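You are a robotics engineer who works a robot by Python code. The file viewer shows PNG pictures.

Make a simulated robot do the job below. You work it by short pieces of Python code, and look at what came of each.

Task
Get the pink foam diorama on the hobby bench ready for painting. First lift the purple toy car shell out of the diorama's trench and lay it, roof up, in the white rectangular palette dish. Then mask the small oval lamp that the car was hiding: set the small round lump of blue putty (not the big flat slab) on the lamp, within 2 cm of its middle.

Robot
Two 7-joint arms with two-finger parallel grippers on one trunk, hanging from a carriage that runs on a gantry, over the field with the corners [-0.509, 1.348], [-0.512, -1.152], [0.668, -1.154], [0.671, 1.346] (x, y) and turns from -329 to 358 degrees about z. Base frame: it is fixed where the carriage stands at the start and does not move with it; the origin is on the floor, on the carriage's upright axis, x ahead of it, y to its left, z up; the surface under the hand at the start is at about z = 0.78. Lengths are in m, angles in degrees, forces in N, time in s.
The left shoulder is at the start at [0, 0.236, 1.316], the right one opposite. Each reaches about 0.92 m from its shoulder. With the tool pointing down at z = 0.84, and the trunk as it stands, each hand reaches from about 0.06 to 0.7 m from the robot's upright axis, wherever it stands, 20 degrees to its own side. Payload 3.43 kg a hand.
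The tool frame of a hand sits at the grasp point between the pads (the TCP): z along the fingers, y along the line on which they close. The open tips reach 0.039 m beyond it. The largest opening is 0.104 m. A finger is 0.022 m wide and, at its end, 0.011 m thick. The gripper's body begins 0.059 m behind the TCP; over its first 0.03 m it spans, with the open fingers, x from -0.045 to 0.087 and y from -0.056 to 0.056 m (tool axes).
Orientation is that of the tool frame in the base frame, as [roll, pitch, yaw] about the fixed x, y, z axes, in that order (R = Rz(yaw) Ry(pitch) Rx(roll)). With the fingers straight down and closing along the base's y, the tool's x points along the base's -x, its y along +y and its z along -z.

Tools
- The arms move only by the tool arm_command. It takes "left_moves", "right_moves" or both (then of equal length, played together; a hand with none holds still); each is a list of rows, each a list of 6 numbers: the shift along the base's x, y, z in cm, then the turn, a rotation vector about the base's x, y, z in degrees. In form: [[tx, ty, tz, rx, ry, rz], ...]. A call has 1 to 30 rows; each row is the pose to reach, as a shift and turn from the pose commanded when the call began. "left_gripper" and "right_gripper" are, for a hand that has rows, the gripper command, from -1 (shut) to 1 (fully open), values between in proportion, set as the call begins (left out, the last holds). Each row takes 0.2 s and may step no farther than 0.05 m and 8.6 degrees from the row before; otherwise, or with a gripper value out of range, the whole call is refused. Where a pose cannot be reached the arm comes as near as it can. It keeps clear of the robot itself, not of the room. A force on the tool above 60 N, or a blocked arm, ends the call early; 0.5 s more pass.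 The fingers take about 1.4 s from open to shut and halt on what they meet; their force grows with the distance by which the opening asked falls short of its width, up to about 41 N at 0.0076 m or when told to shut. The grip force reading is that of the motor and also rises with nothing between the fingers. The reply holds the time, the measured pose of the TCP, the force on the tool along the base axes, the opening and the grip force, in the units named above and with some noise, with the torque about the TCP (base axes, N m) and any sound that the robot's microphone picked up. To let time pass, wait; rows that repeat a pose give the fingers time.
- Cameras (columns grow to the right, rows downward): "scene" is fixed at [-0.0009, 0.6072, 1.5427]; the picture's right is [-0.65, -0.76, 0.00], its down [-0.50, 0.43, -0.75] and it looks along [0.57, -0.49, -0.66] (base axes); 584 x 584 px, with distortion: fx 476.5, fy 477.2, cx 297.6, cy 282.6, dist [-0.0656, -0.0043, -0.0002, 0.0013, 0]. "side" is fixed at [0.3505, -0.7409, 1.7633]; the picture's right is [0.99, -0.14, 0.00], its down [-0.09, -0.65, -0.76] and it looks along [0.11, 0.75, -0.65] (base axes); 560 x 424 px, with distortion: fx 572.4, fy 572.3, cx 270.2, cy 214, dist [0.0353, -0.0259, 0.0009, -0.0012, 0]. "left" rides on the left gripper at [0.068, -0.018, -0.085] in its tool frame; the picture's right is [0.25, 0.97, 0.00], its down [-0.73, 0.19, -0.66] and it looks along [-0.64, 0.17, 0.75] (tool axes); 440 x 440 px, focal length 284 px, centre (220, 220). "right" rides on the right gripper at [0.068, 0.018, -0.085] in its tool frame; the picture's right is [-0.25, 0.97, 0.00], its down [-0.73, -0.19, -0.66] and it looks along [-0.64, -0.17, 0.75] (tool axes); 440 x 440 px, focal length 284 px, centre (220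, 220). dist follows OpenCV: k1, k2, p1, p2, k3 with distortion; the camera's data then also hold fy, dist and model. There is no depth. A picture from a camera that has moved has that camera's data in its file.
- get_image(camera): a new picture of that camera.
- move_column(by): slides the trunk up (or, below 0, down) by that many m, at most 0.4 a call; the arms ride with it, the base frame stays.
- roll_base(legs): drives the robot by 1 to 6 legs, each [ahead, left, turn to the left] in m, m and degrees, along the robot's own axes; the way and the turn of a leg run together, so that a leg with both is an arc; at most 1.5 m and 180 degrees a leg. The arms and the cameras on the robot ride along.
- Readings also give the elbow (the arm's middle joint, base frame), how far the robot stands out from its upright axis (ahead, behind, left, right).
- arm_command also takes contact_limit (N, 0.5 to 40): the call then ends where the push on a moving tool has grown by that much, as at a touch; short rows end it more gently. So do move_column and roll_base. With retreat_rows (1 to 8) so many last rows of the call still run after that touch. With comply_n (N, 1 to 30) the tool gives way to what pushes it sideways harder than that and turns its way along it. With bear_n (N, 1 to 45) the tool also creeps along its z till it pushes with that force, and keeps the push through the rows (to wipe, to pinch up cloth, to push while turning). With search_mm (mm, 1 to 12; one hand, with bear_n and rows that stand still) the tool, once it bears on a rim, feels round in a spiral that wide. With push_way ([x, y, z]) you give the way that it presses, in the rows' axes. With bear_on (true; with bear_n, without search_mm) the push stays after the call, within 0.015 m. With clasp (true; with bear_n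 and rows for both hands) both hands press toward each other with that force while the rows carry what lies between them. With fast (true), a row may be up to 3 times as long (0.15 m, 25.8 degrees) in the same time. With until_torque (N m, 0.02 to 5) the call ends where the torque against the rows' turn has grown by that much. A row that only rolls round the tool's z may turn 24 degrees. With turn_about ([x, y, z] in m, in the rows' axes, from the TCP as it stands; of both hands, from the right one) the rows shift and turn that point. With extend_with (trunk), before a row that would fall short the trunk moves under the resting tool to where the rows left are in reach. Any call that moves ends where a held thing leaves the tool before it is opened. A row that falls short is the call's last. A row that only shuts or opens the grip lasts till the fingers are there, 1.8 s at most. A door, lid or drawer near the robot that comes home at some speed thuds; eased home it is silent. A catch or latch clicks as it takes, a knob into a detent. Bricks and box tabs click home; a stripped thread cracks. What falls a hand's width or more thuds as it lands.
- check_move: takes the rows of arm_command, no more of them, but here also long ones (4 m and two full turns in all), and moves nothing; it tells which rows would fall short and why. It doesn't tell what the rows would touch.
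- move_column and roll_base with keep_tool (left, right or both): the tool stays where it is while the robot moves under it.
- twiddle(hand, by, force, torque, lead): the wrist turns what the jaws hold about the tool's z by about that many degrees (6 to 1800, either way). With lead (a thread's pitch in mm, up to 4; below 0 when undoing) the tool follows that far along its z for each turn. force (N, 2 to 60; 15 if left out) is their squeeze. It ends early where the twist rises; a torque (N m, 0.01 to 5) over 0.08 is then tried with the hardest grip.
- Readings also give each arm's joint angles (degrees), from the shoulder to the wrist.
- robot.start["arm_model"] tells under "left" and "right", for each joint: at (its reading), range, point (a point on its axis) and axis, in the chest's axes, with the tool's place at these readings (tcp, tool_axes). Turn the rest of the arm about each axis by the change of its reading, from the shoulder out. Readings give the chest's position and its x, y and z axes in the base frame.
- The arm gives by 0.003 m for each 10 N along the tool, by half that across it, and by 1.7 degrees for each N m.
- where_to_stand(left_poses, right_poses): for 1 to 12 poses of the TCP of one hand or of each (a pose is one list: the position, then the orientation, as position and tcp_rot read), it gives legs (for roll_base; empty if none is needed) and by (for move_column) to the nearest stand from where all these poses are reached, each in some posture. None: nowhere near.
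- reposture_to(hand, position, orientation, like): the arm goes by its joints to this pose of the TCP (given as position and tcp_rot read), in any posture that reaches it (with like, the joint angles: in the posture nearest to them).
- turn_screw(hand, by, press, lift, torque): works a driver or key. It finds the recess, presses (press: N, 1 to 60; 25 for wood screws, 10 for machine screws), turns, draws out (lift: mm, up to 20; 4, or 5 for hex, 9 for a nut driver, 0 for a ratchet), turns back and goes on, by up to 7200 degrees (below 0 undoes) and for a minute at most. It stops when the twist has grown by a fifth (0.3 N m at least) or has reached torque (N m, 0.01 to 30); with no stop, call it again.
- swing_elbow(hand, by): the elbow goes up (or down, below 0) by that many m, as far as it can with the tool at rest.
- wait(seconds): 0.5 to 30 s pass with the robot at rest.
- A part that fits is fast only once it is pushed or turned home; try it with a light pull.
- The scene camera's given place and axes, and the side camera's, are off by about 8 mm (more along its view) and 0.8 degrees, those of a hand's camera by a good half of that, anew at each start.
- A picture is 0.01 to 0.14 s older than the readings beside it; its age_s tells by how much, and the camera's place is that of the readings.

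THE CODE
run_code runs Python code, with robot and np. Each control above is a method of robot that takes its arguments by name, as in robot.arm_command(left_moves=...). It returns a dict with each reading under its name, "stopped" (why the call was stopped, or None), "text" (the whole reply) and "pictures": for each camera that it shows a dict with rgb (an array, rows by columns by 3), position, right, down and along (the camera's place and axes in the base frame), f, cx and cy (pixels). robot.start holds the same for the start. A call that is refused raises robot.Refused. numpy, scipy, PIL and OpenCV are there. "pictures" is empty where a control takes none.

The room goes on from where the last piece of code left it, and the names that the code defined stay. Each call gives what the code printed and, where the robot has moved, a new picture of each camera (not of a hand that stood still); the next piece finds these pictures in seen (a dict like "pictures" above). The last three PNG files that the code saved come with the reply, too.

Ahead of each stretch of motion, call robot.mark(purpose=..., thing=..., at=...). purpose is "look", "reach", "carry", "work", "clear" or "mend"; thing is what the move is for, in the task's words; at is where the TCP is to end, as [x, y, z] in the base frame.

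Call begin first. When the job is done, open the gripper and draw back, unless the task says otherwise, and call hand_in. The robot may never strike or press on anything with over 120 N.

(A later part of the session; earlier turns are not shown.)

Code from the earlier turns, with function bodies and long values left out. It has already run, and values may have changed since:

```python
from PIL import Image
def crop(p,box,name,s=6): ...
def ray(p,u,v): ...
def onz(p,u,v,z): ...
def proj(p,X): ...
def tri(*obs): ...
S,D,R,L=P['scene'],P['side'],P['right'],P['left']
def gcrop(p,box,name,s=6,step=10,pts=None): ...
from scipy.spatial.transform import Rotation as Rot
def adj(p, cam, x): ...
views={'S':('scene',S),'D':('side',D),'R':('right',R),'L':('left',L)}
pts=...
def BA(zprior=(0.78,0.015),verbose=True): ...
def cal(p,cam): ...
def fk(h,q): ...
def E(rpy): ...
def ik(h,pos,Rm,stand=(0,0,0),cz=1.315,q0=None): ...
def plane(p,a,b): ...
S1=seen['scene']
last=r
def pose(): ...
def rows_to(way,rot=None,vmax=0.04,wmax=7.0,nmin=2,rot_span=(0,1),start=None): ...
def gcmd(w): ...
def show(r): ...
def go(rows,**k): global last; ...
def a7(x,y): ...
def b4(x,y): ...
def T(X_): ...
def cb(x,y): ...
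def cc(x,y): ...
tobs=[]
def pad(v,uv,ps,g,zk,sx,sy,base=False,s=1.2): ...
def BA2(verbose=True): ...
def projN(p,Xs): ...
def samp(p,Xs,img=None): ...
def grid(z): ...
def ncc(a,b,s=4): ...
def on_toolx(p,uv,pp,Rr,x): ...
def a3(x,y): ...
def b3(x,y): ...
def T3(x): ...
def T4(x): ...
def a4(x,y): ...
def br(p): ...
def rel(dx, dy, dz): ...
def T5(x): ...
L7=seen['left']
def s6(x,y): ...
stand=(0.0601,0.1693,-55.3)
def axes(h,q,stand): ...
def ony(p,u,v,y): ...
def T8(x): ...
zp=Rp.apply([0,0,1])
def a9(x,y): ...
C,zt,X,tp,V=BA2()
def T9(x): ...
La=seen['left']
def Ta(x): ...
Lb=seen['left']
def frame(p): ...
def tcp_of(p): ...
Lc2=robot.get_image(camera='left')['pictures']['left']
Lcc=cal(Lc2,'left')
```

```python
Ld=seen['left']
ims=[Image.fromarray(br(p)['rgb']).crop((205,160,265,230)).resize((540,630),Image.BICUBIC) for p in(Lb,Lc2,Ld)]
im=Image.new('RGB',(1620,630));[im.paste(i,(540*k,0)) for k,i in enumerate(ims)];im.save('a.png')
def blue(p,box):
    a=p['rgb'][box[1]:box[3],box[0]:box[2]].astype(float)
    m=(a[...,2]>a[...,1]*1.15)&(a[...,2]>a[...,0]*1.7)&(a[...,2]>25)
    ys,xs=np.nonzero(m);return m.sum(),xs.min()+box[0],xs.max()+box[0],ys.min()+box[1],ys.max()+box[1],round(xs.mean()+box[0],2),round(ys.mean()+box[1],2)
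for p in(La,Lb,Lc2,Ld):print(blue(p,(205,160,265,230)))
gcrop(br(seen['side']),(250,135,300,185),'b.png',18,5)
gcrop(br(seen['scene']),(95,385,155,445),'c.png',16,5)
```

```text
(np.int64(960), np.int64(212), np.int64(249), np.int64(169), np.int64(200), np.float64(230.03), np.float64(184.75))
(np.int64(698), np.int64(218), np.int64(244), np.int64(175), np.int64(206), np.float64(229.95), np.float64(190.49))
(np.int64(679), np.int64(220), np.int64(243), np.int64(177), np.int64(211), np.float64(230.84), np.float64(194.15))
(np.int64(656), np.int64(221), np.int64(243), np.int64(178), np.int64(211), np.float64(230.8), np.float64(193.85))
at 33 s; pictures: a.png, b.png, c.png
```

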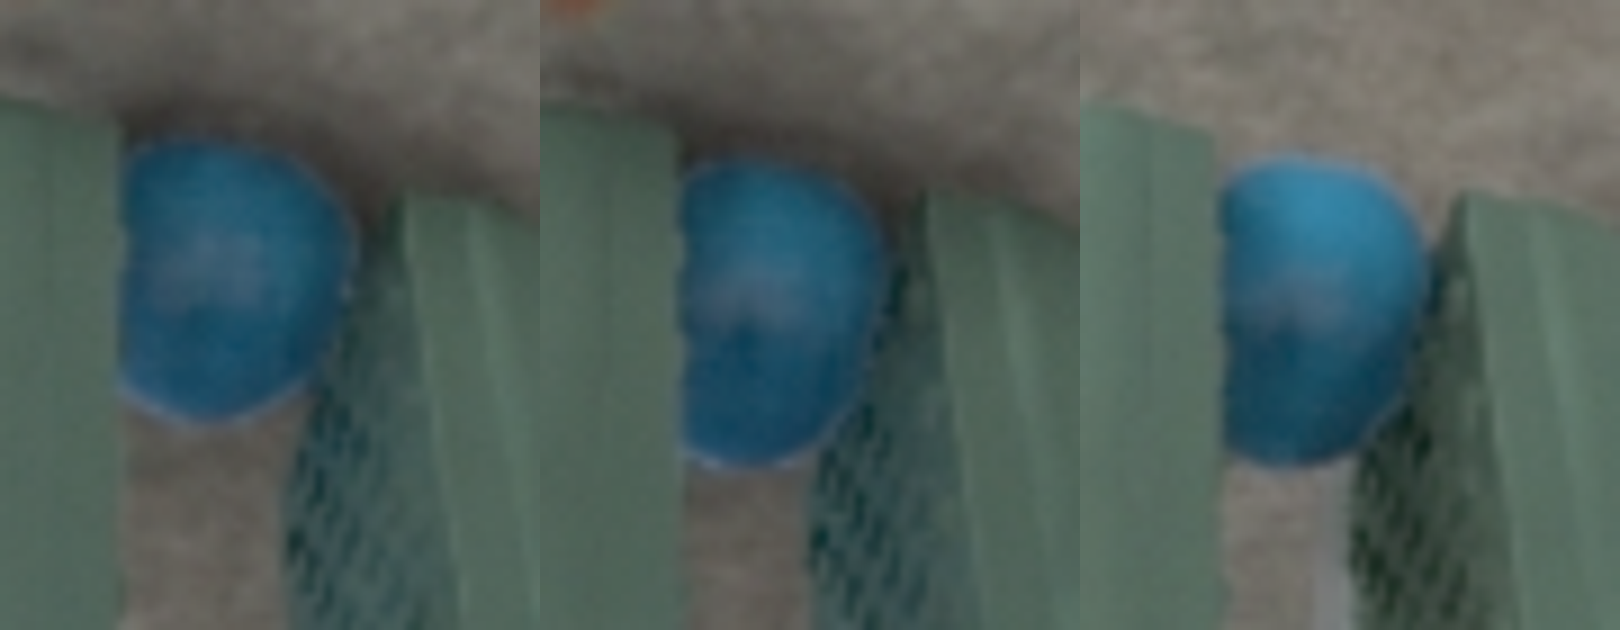

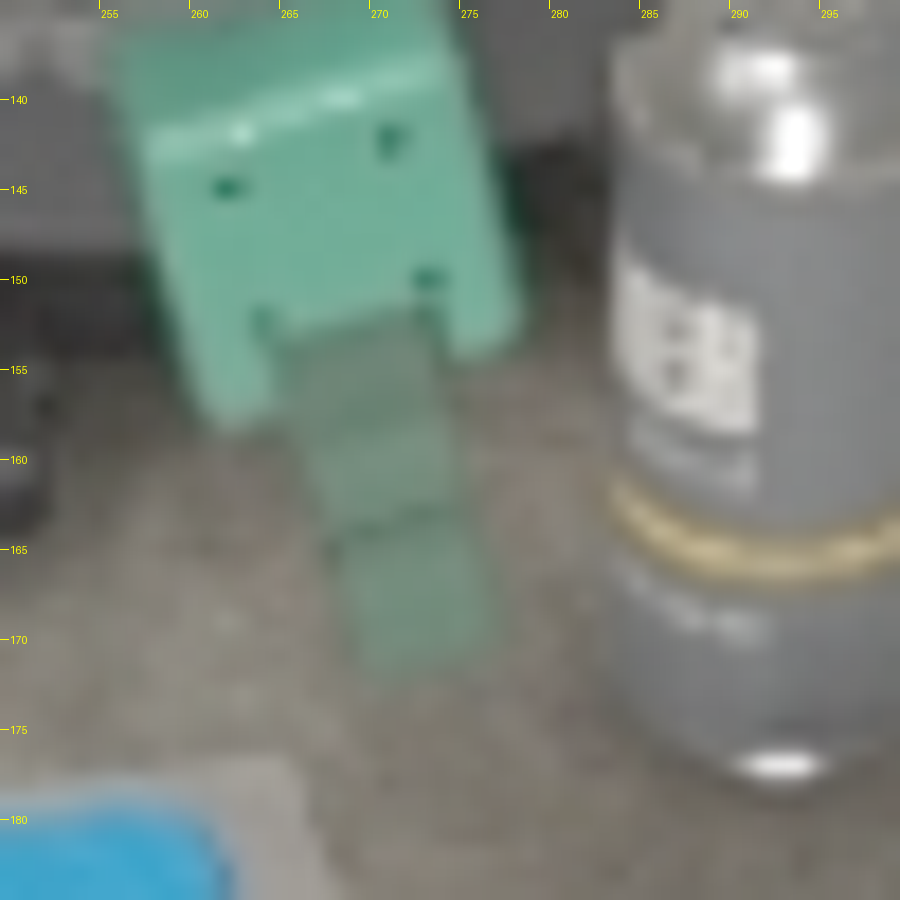

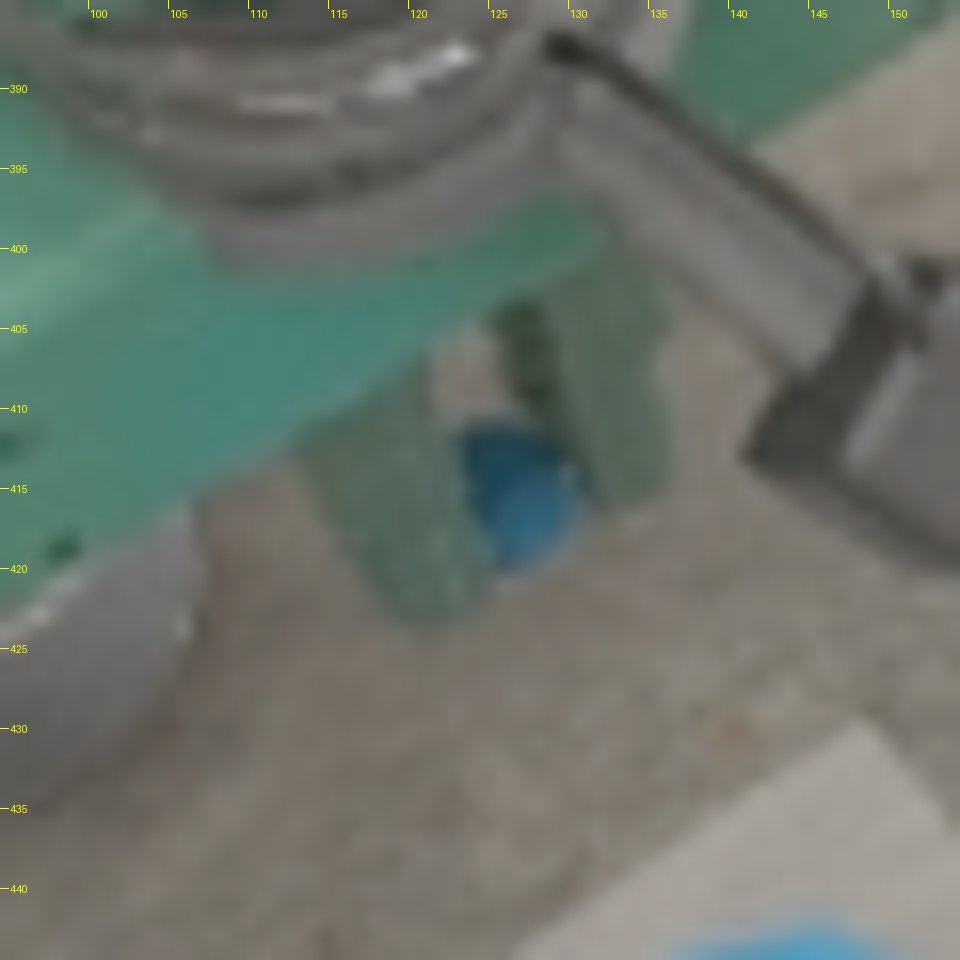

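```python
pc,Rcc=tcp_of(Lc2)
o_l=Rcc.inv().apply(np.array([0.5564,0.5222,0.7813])-pc);print('lump bottom in tool',o_l)
Rl=E([180,0,61.5])*Rot.from_euler('y',-12,degrees=True);zl=Rl.apply([0,0,1])
lamp=np.array([0.502,-0.025,0.8005])
place=lamp-Rl.apply(o_l)-np.array([0.0007,0.0012,0.0015])
hov=place-zl*0.035;print(place,hov)
rows=rows_to([[0.525,0.46,0.875],[0.52,0.10,0.885],hov-zl*0.018,hov],Rl,vmax=0.036,wmax=7.5,rot_span=(0.03,0.92))
print(len(rows),robot.check_move(left_moves=rows)['text'],ik('left',place,Rl,stand,q0=last['left_joint angles'])[:3])
robot.mark(purpose="carry",thing="small round lump of blue putty",at=[float(v) for v in place])
go(rows);
```

```text
lump bottom in tool [ 0.0027 -0.0013  0.0267]
[ 0.5038 -0.0243  0.8257] [ 0.5073 -0.0179  0.8599]
23 every row is in reach (array([  9., -26.,  45.,  78., 154., 114.,  72.]), np.float64(0.0), np.float64(0.0))
{'t': 38.1, 'stopped': None, 'left_position': [0.508, -0.0175, 0.8594], 'left_tcp_rot': [-179.8, 11.8, 61.7], 'left_force': [-0.1, 1.0, -0.7], 'left_moment': [-0.02, -0.01, 0.0], 'left_finger_gap': 0.0112, 'left_finger_force': 0.6, 'left_joint angles': [9.3, -26.9, 46.5, 81.9, 149.9, 120.9, 68.2], 'chest position': [0.062, 0.1704, 1.3151]}
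["left joints allow a turn about the tool's z of: [240.0, -100.0]"]
at 38 s; pictures: scene, left, side
```

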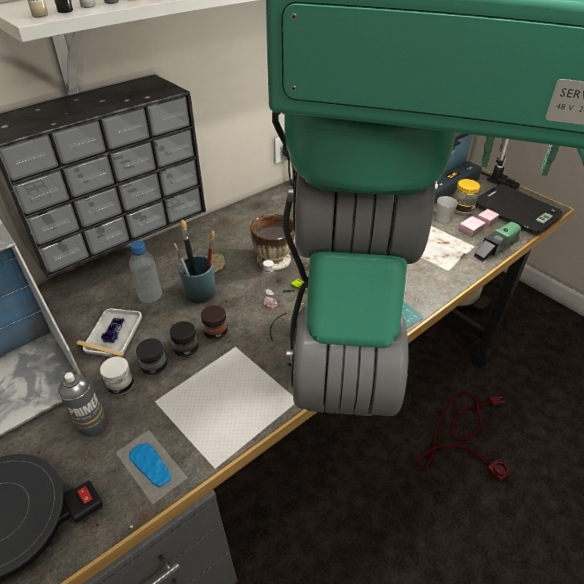

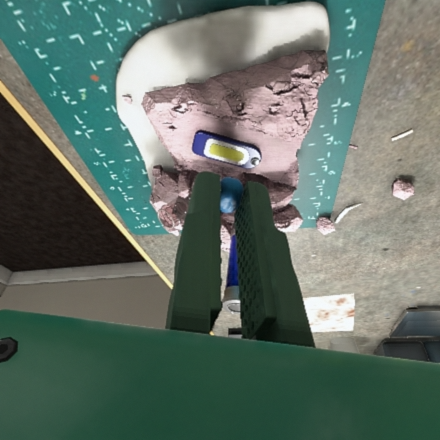

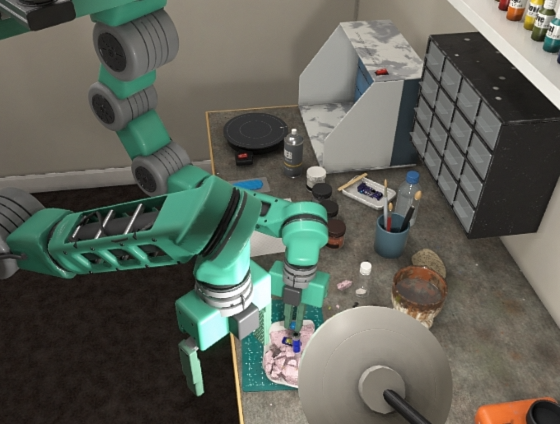

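```python
Le=seen['left'];De=seen['side'];Lec=cal(Le,'left')
print(blue(Le,(215,174,250,225)),tcp_of(Le)[0])
gcrop(Le,(180,115,280,225),'a.png',10,10,pts=[proj(Lec,x)-0.5 for x in(lamp,X['lampRL'],X['lampRR'],X['yrear'])])
gcrop(L7,(190,130,240,180),'b.png',18,5)
gcrop(De,(275,305,315,355),'c.png',18,5)
```

```text
(np.int64(498), np.int64(220), np.int64(242), np.int64(178), np.int64(211), np.float64(230.93), np.float64(191.56)) [ 0.5079 -0.0178  0.8618]
at 38 s; pictures: a.png, b.png, c.png
```

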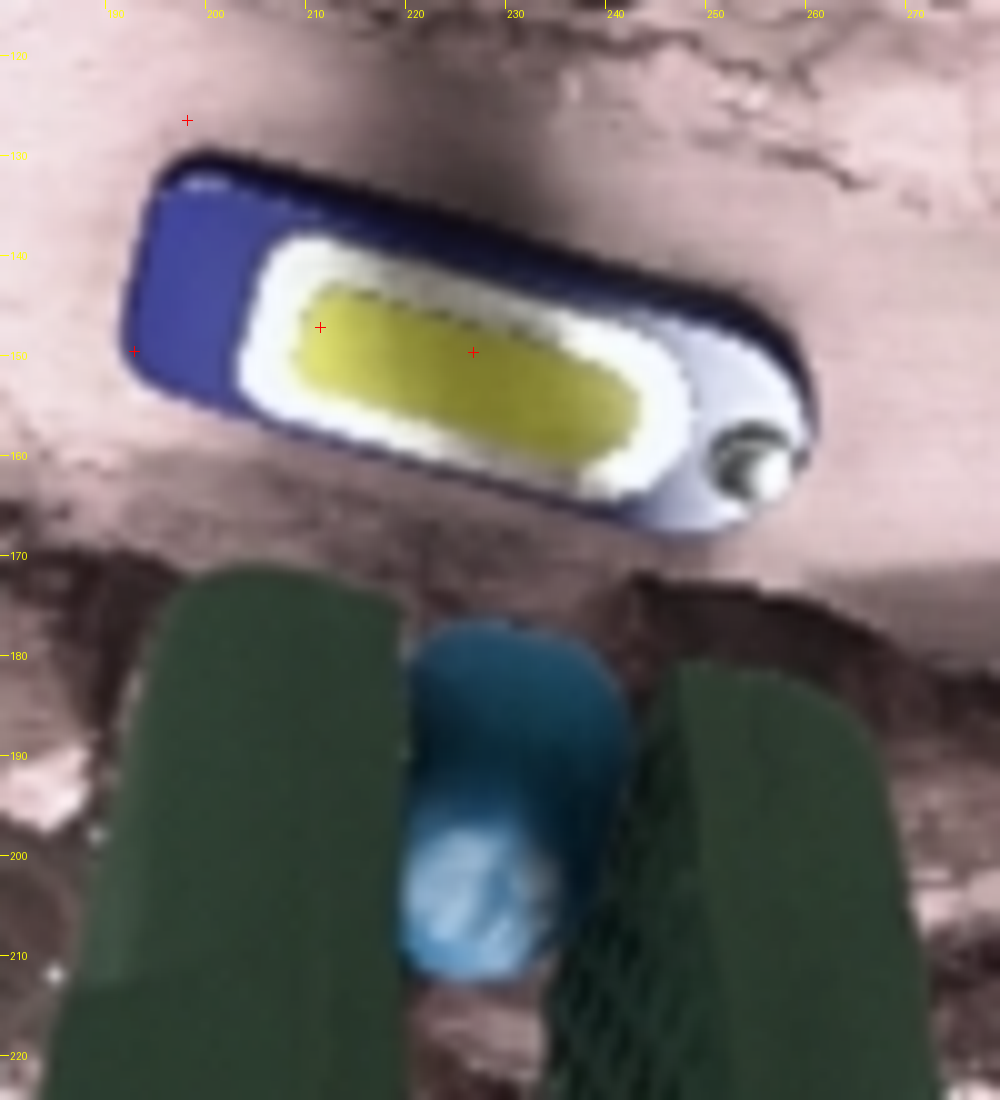

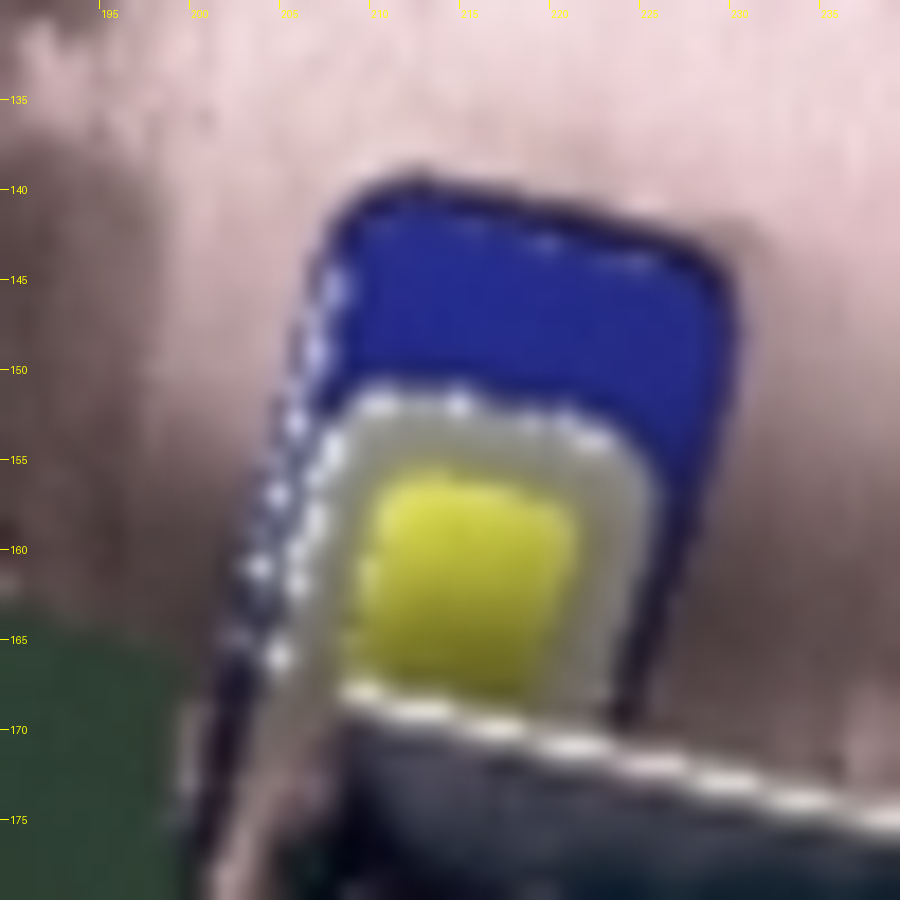

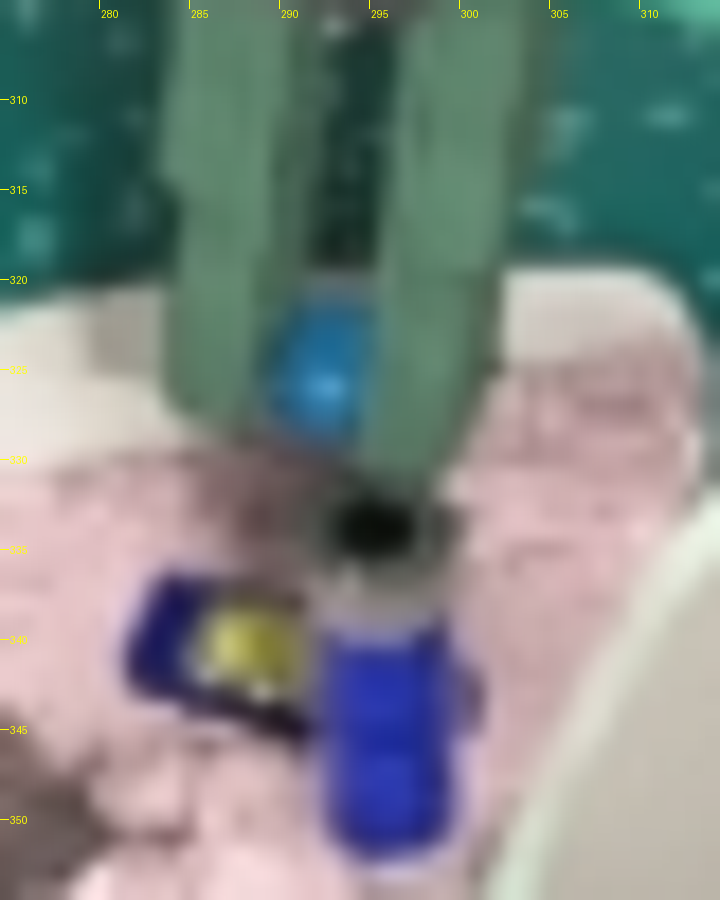

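```python
views['Le']=('left',Le)
def ae(x,y):return(180+x/10,115+y/10)
def a7b(x,y):return(190+x/18,130+y/18)
pts['stickw'][1]['Le']=(402.5,135.5);pts['lump'][1]['Le']=(403.5,187)
for n in('lampRL','lampRR'):pts.pop(n,None)
pts['yrear']=(None,dict(L7=a7b(478,487),D8=(255+412/13,305+460/13),S9=(325+497/13,270+488/13),Le=ae(298,328)))
pts['bezrear']=(None,dict(L7=a7b(500,398),Le=ae(248,318)))
pts['baserear']=(None,dict(L7=a7b(545,228),Le=ae(135,275)))
pts['yfront']=(None,dict(Le=ae(640,428),S9=(325+450/13,270+400/13)))
pts['ymid']=(None,dict(Le=ae(468,375),S9=(325+474/13,270+446/13)))
pts['tipfoam2']=(None,dict(Le=(147,94),L7=(251.5,94.5)))
# use the poses that go with the pictures for the points on the hand
tobs2=[]
for k,uv,ps,fn,s in tobs:
    if k in('L2','L3'):
        pp,Rr=tcp_of(views[k][1]);ps=(pp-np.array([0.0005,0.0005,0.0012]),Rr)
    tobs2.append((k,uv,ps,fn,s))
tobs=tobs2;pts.pop('tipfoam2')
Cold=C
C,zt,X,tp,V=BA2()
for n in('baserear','bezrear','yrear','ymid','yfront','putty'):print(n,X[n])
print('Le fitted shift',V['Le']['position']-cal(Le,'left')['position'])
# lump in the hand, from the hand camera's ray and the grasp
pe,Re=tcp_of(Le);Lec=cal(Le,'left')
for z in(0.7995,0.8005,0.8015):print(z,Re.inv().apply(onz(Lec,*ae(468,375),z)-pe),onz(Lec,*ae(468,375),z))
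Lcc=cal(Lc2,'left');print('lump centre at grasp',Rcc.inv().apply(onz(Lcc,228.5,194.5,zt+0.0062)-pc),'bottom depth',pc[2]-zt)
```

```text
zt 0.7812022569174627 0.0012784959173064937 {'w': 0.0103, 'Lp': 0.0676, 'zo': 0.0389, 'z44': 0.0266, 'th': 0.01, 'a': 0.0119, 'b': 0.0552, 'c1': -0.1014, 'c2': -0.0768, 'z40': 0.026}
scene [ 0.3717  0.0879 -0.4073] [ 0.0008 -0.0094  0.0027]
side [0.2304 0.0116 0.0273] [ 0.0028 -0.0027  0.005 ]
right [-0.1542 -0.5455  0.0809] [-0.0012  0.0047 -0.0092]
left [0.1956 0.3496 0.0837] [-0.004  -0.0044 -0.0093]
{'cap:D': [0.5, 1.1], 'tool0L': [1.5, 0.8], 'tool1L': [1.8, -0.1], 'tool4L': [1.1, -0.0], 'tool6L2': [1.8, -0.2], 'tool8L2': [1.3, 1.0], 'tool9L2': [-1.5, -0.2], 'tool11L2': [-1.9, -0.7], 'tool12L2': [-1.6, 0.1], 'tool14D1': [-1.1, 0.4], 'tool15D1': [-1.1, -1.3], 'tool31L3': [-1.0, -0.5], 'tool32L3': [-1.1, 0.1]}
baserear [ 0.4853 -0.0168  0.7972]
bezrear [ 0.4912 -0.0201  0.7983]
yrear [ 0.494  -0.0214  0.7987]
ymid [ 0.5031 -0.0255  0.7998]
yfront [ 0.5125 -0.0292  0.8023]
putty [0.5568 0.5223 0.7855]
Le fitted shift [ 0.0006  0.0012 -0.0005]
0.7995 [ 0.0016 -0.0005  0.0634] [ 0.5021 -0.0277  0.7995]
0.8005 [ 0.0022 -0.0006  0.0622] [ 0.5023 -0.0269  0.8005]
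0.8015 [ 0.0027 -0.0008  0.0611] [ 0.5025 -0.0261  0.8015]
lump centre at grasp [ 0.0023 -0.0008  0.0205] bottom depth 0.02674639632003406
at 38 s; pictures: none, as the robot has not moved
```

```python
lat=Re.apply([-0.001,0.0002,0])*100;zz=Re.apply([0,0,1])
rows=[list(lat*min(1,s/2)+zz*s)+[0,0,0] for s in(0.7,1.6,2.5,3.0,3.25,3.45,3.6,3.72,3.84)]
robot.mark(purpose="carry",thing="small round lump of blue putty",at=[0.5038,-0.0253,0.8245])
go(rows,contact_limit=2.0);
```

```text
{'t': 40.7, 'stopped': None, 'left_position': [0.5045, -0.0254, 0.8222], 'left_tcp_rot': [-179.8, 11.8, 61.8], 'left_force': [-0.4, -0.2, 1.6], 'left_moment': [0.01, -0.02, 0.0], 'left_finger_gap': 0.0112, 'left_finger_force': 0.5, 'left_joint angles': [8.2, -24.6, 42.0, 79.3, 153.8, 113.6, 72.4], 'chest position': [0.062, 0.1705, 1.3152]}
["left joints allow a turn about the tool's z of: [240.0, -100.0]"]
at 41 s; pictures: scene, left, side
```

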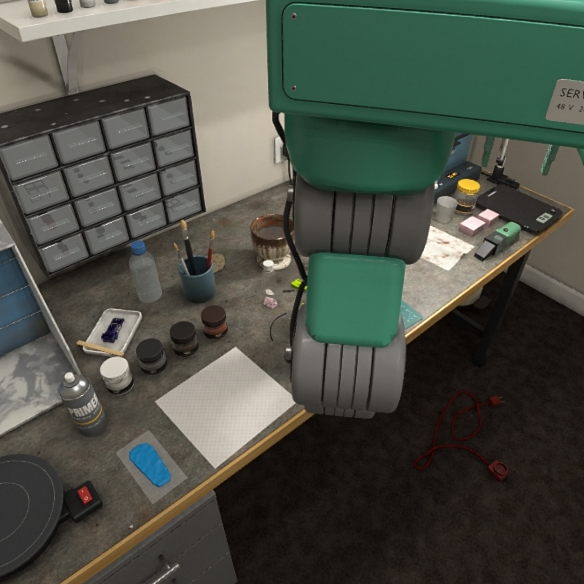

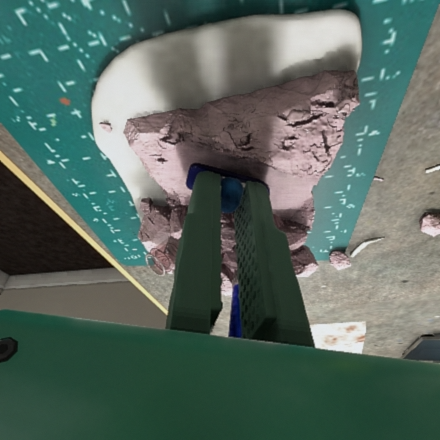

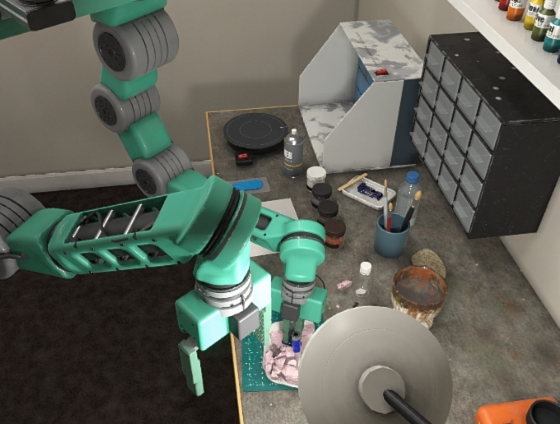

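```python
Lf=seen['left'];Lfc=cal(Lf,'left');print(blue(Lf,(215,177,250,225)),tcp_of(Lf)[0])
gcrop(br(Lf),(175,140,285,230),'a.png',10,10,pts=[proj(Lfc,X[n])-0.5 for n in('baserear','yrear','ymid','yfront')])
gcrop(br(seen['side']),(270,315,310,360),'b.png',18,5)
```

```text
(np.int64(590), np.int64(221), np.int64(242), np.int64(177), np.int64(212), np.float64(230.88), np.float64(194.2)) [ 0.5043 -0.0242  0.8243]
at 41 s; pictures: a.png, b.png
```

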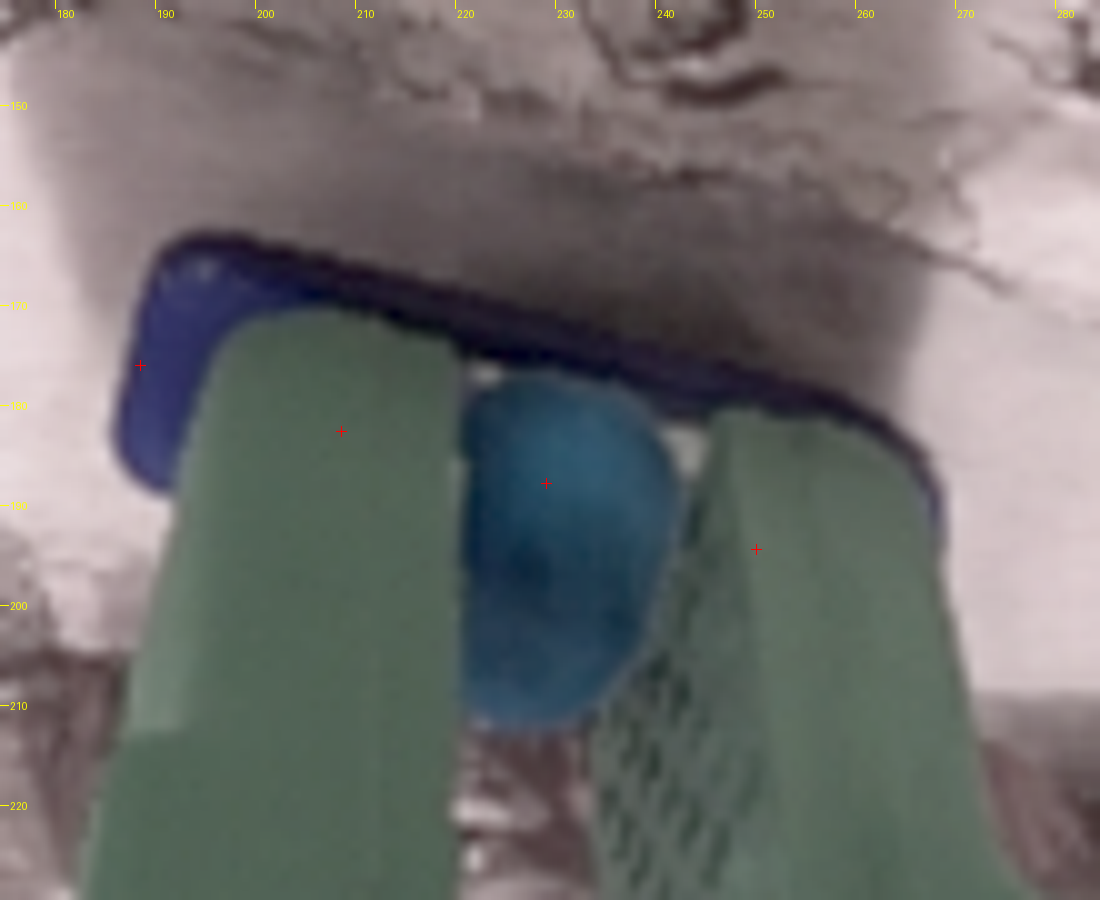

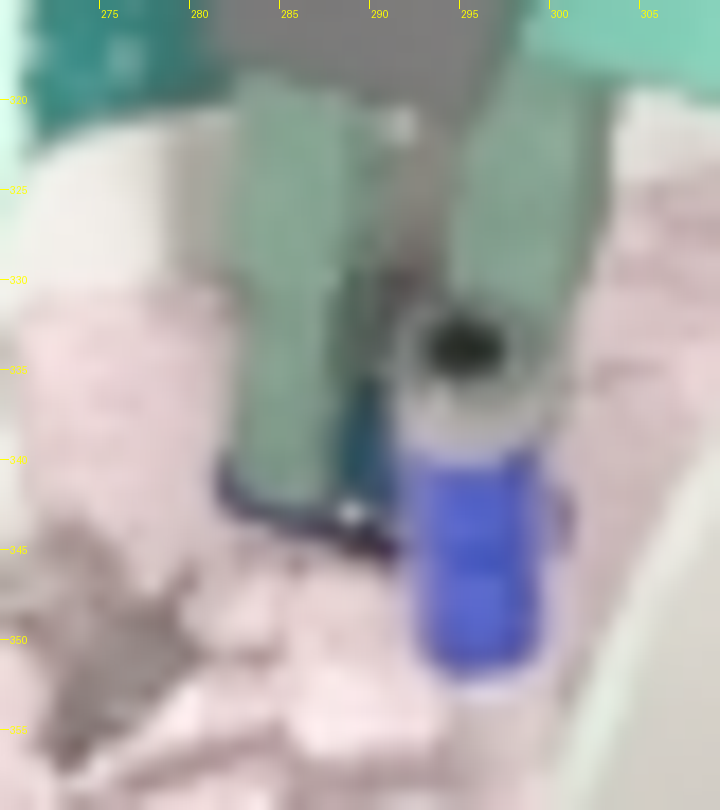

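```python
robot.mark(purpose="clear",thing="small round lump of blue putty",at=[0.505,-0.025,0.8245])
go([list(-zz*s)+[0,0,0] for s in(0.03,0.09,0.16,0.22)],left_gripper=gcmd(0.021));
Lg=robot.get_image(camera='left')['pictures']['left'];print(blue(Lg,(205,177,260,225)))
gcrop(br(Lg),(175,140,285,230),'a.png',10,10)
```

```text
{'t': 42.0, 'stopped': None, 'left_position': [0.5038, -0.0228, 0.8241], 'left_tcp_rot': [-179.9, 11.8, 61.8], 'left_force': [-0.8, 0.4, 0.9], 'left_moment': [0.02, 0.03, 0.0], 'left_finger_gap': 0.0211, 'left_finger_force': 0.1, 'left_joint angles': [8.2, -24.7, 42.2, 79.5, 153.6, 113.9, 72.3], 'chest position': [0.0621, 0.1705, 1.3151]}
["left joints allow a turn about the tool's z of: [240.0, -100.0]"]
(np.int64(751), np.int64(219), np.int64(247), np.int64(178), np.int64(212), np.float64(233.33), np.float64(195.29))
at 42 s; pictures: scene, left, side, a.png
```

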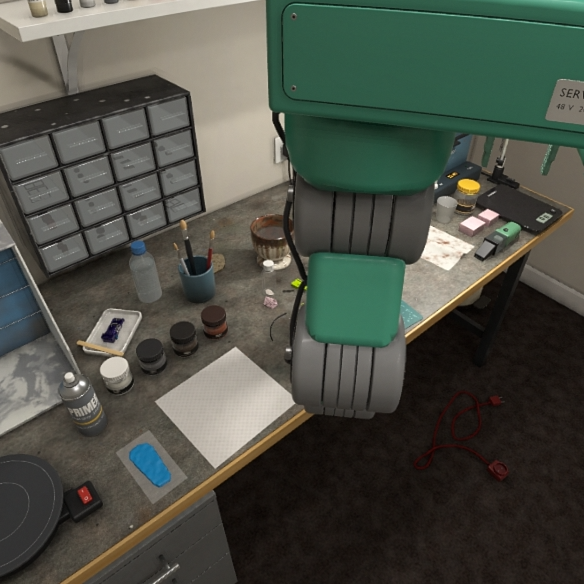

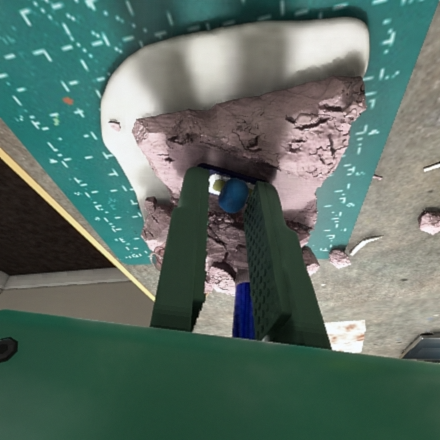

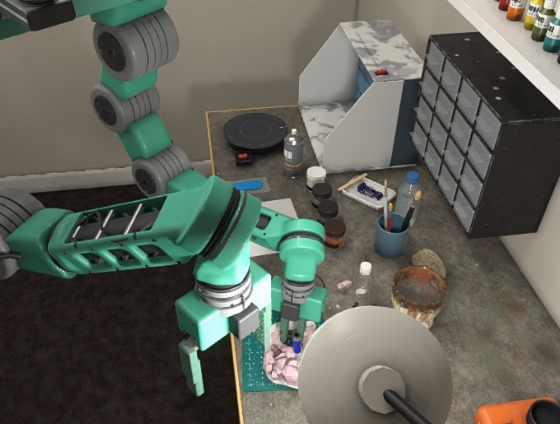

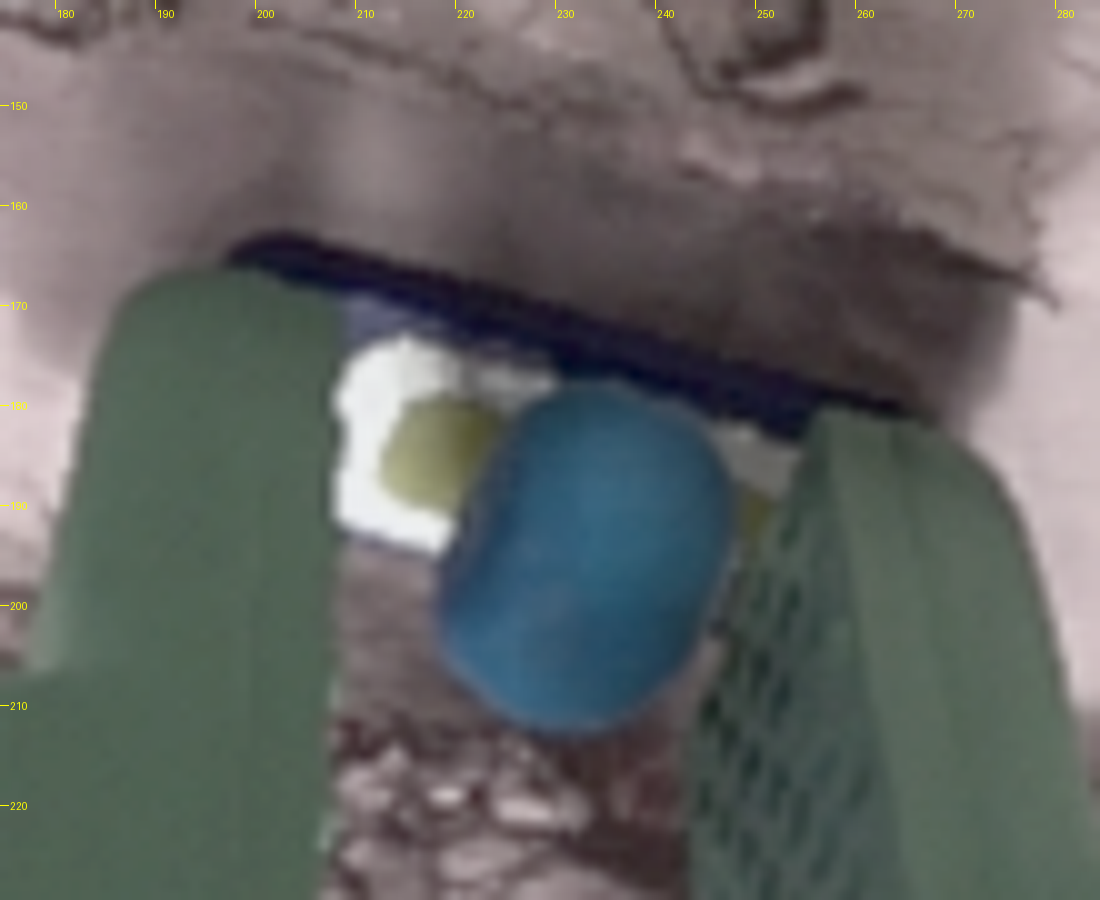

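```python
p,_=pose()
robot.mark(purpose="clear",thing="small round lump of blue putty",at=[float(v) for v in p-zz*0.125])
go([list(-zz*s)+[0,0,0] for s in(0.4,1.2,2.4,3.8)]);
go([list(-zz*s)+[0,0,0] for s in(1.6,3.4,5.2,6.8,8.0,8.7)],left_gripper=1.0);
```

```text
{'t': 43.2, 'stopped': None, 'left_position': [0.5071, -0.0185, 0.8613], 'left_tcp_rot': [-179.9, 11.8, 61.8], 'left_force': [0.6, -0.1, 0.1], 'left_moment': [0.0, 0.03, 0.01], 'left_finger_gap': 0.0211, 'left_finger_force': 0.2, 'left_joint angles': [9.3, -26.5, 46.1, 82.2, 149.8, 121.2, 68.2], 'chest position': [0.0621, 0.1704, 1.3151]}
["left joints allow a turn about the tool's z of: [240.0, -100.0]"]
{'t': 44.9, 'stopped': None, 'left_position': [0.5179, -0.0024, 0.9456], 'left_tcp_rot': [-179.9, 12.0, 61.4], 'left_force': [0.7, -0.6, 0.0], 'left_moment': [0.0, -0.06, 0.01], 'left_finger_gap': 0.1035, 'left_finger_force': 0.2, 'left_joint angles': [12.1, -30.1, 57.2, 84.9, 138.7, 139.5, 55.4], 'chest position': [0.062, 0.1705, 1.3151]}
["left joints allow a turn about the tool's z of: [230.0, -120.0]"]
at 45 s; pictures: scene, left, side
```

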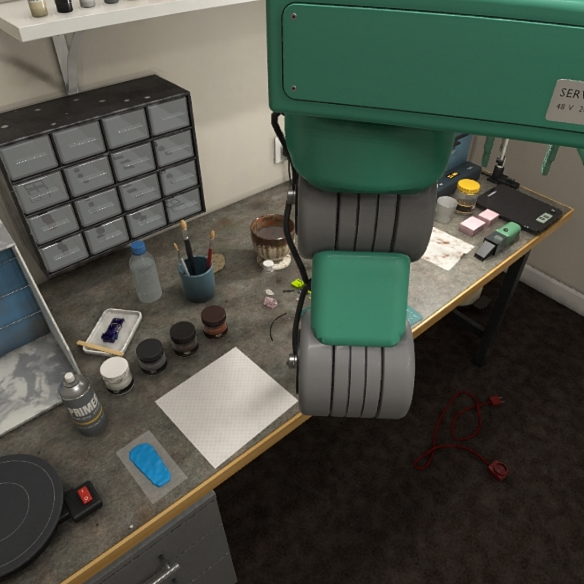

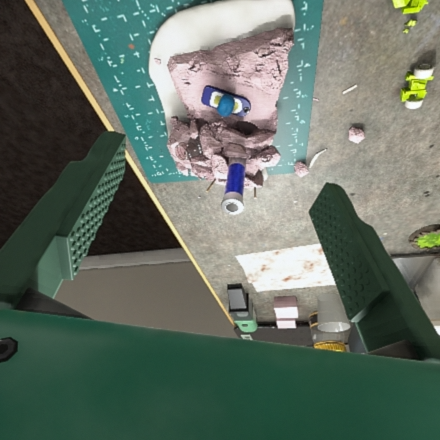

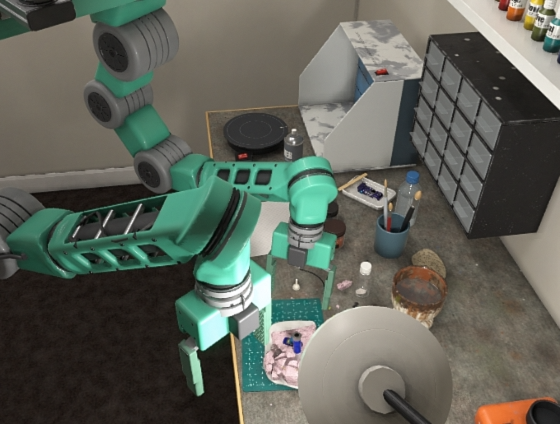

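```python
Lh=seen['left'];Lhc=cal(Lh,'left');Dh=seen['side'];Sh=seen['scene']
gcrop(Lh,(190,70,265,135),'a.png',13,5)
yl,yr=onz(Lhc,211.5,97.5,0.799),onz(Lhc,241,107,0.8015);mid=(yl+yr)/2
lc=onz(Lhc,226,106,0.8063);print('lamp middle',mid,'lump',lc,'offset',np.linalg.norm((lc-mid)[:2]))
print('chimney now',tri((Lhc,233,208),(cal(Dh,'side'),296.8,334.3)),'start',X['chim'])
def side_by(items,name):
    ims=[Image.fromarray(p['rgb']).crop(b).resize(((b[2]-b[0])*s,(b[3]-b[1])*s),Image.BICUBIC) for p,b,s in items]
    im=Image.new('RGB',(sum(i.width for i in ims),max(i.height for i in ims)));x=0
    for i in ims:im.paste(i,(x,0));x+=i.width
    im.save(name)
side_by([(S1,(50,215,240,500),3),(Sh,(50,215,240,500),3)],'b.png')
side_by([(D,(240,305,330,395),6),(Dh,(240,305,330,395),6),(Sh,(80,300,150,365),8)],'c.png')
```

```text
lamp middle [ 0.5045 -0.0282  0.8003] lump [ 0.5045 -0.0279  0.8063] offset 0.00029766474406542066
chimney now (array([ 0.5031, -0.0693,  0.8788]), [0.0001, 0.0001]) start [ 0.5024 -0.0638  0.877 ]
at 45 s; pictures: a.png, b.png, c.png
```

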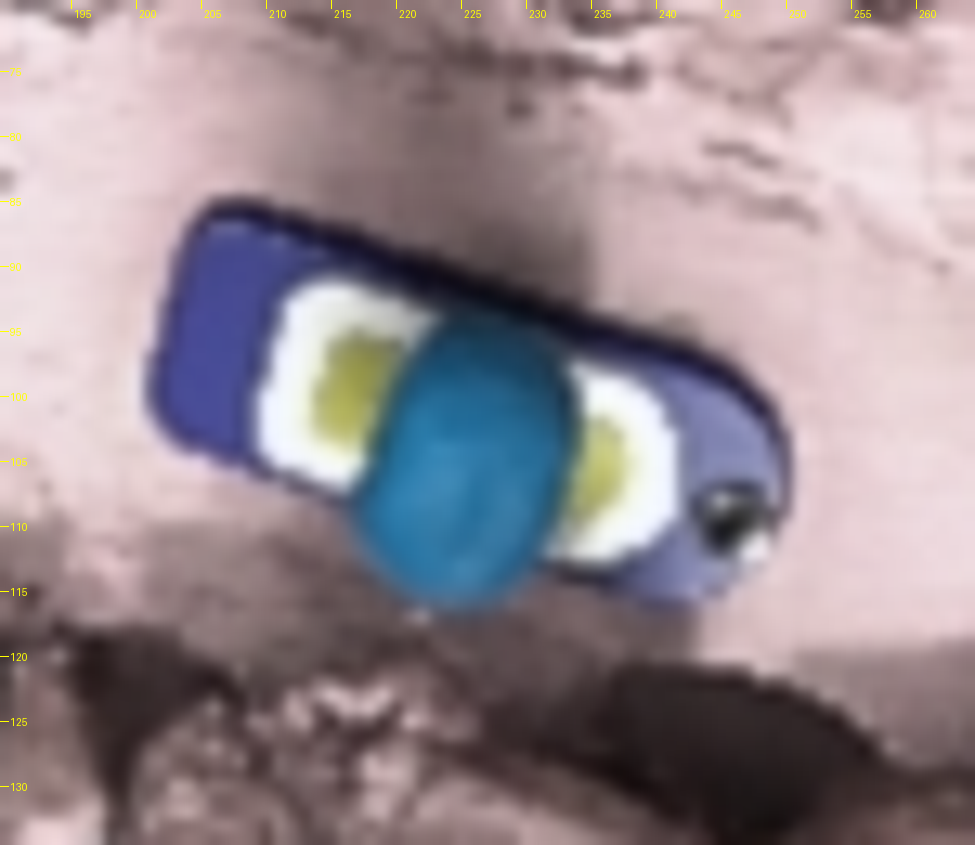

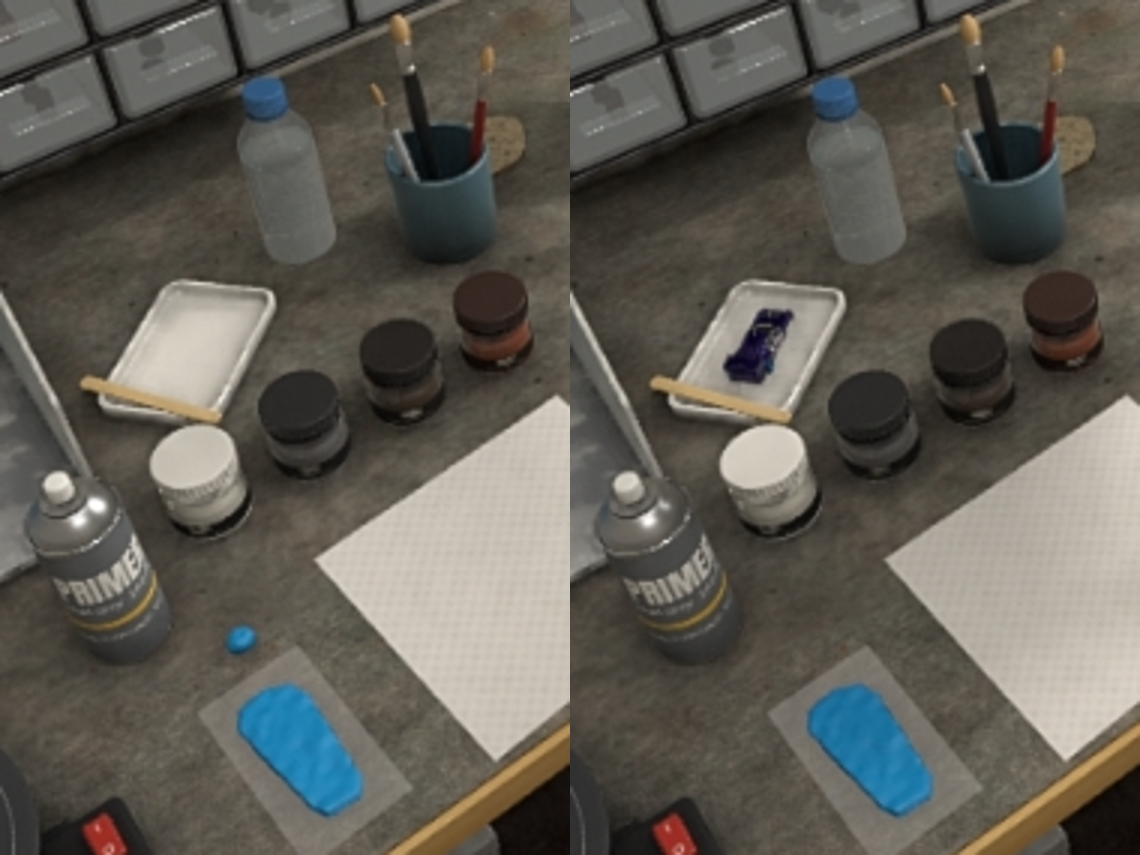

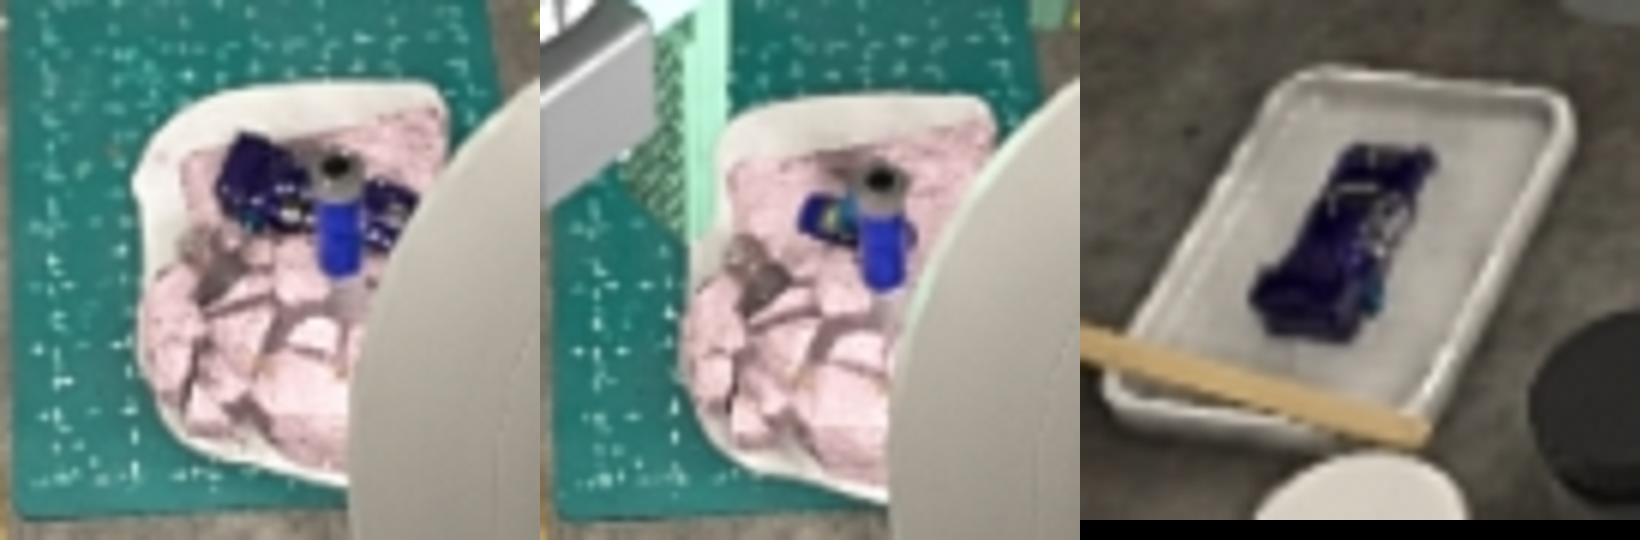

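Request:
hand_in()

```text
Handed in.
```

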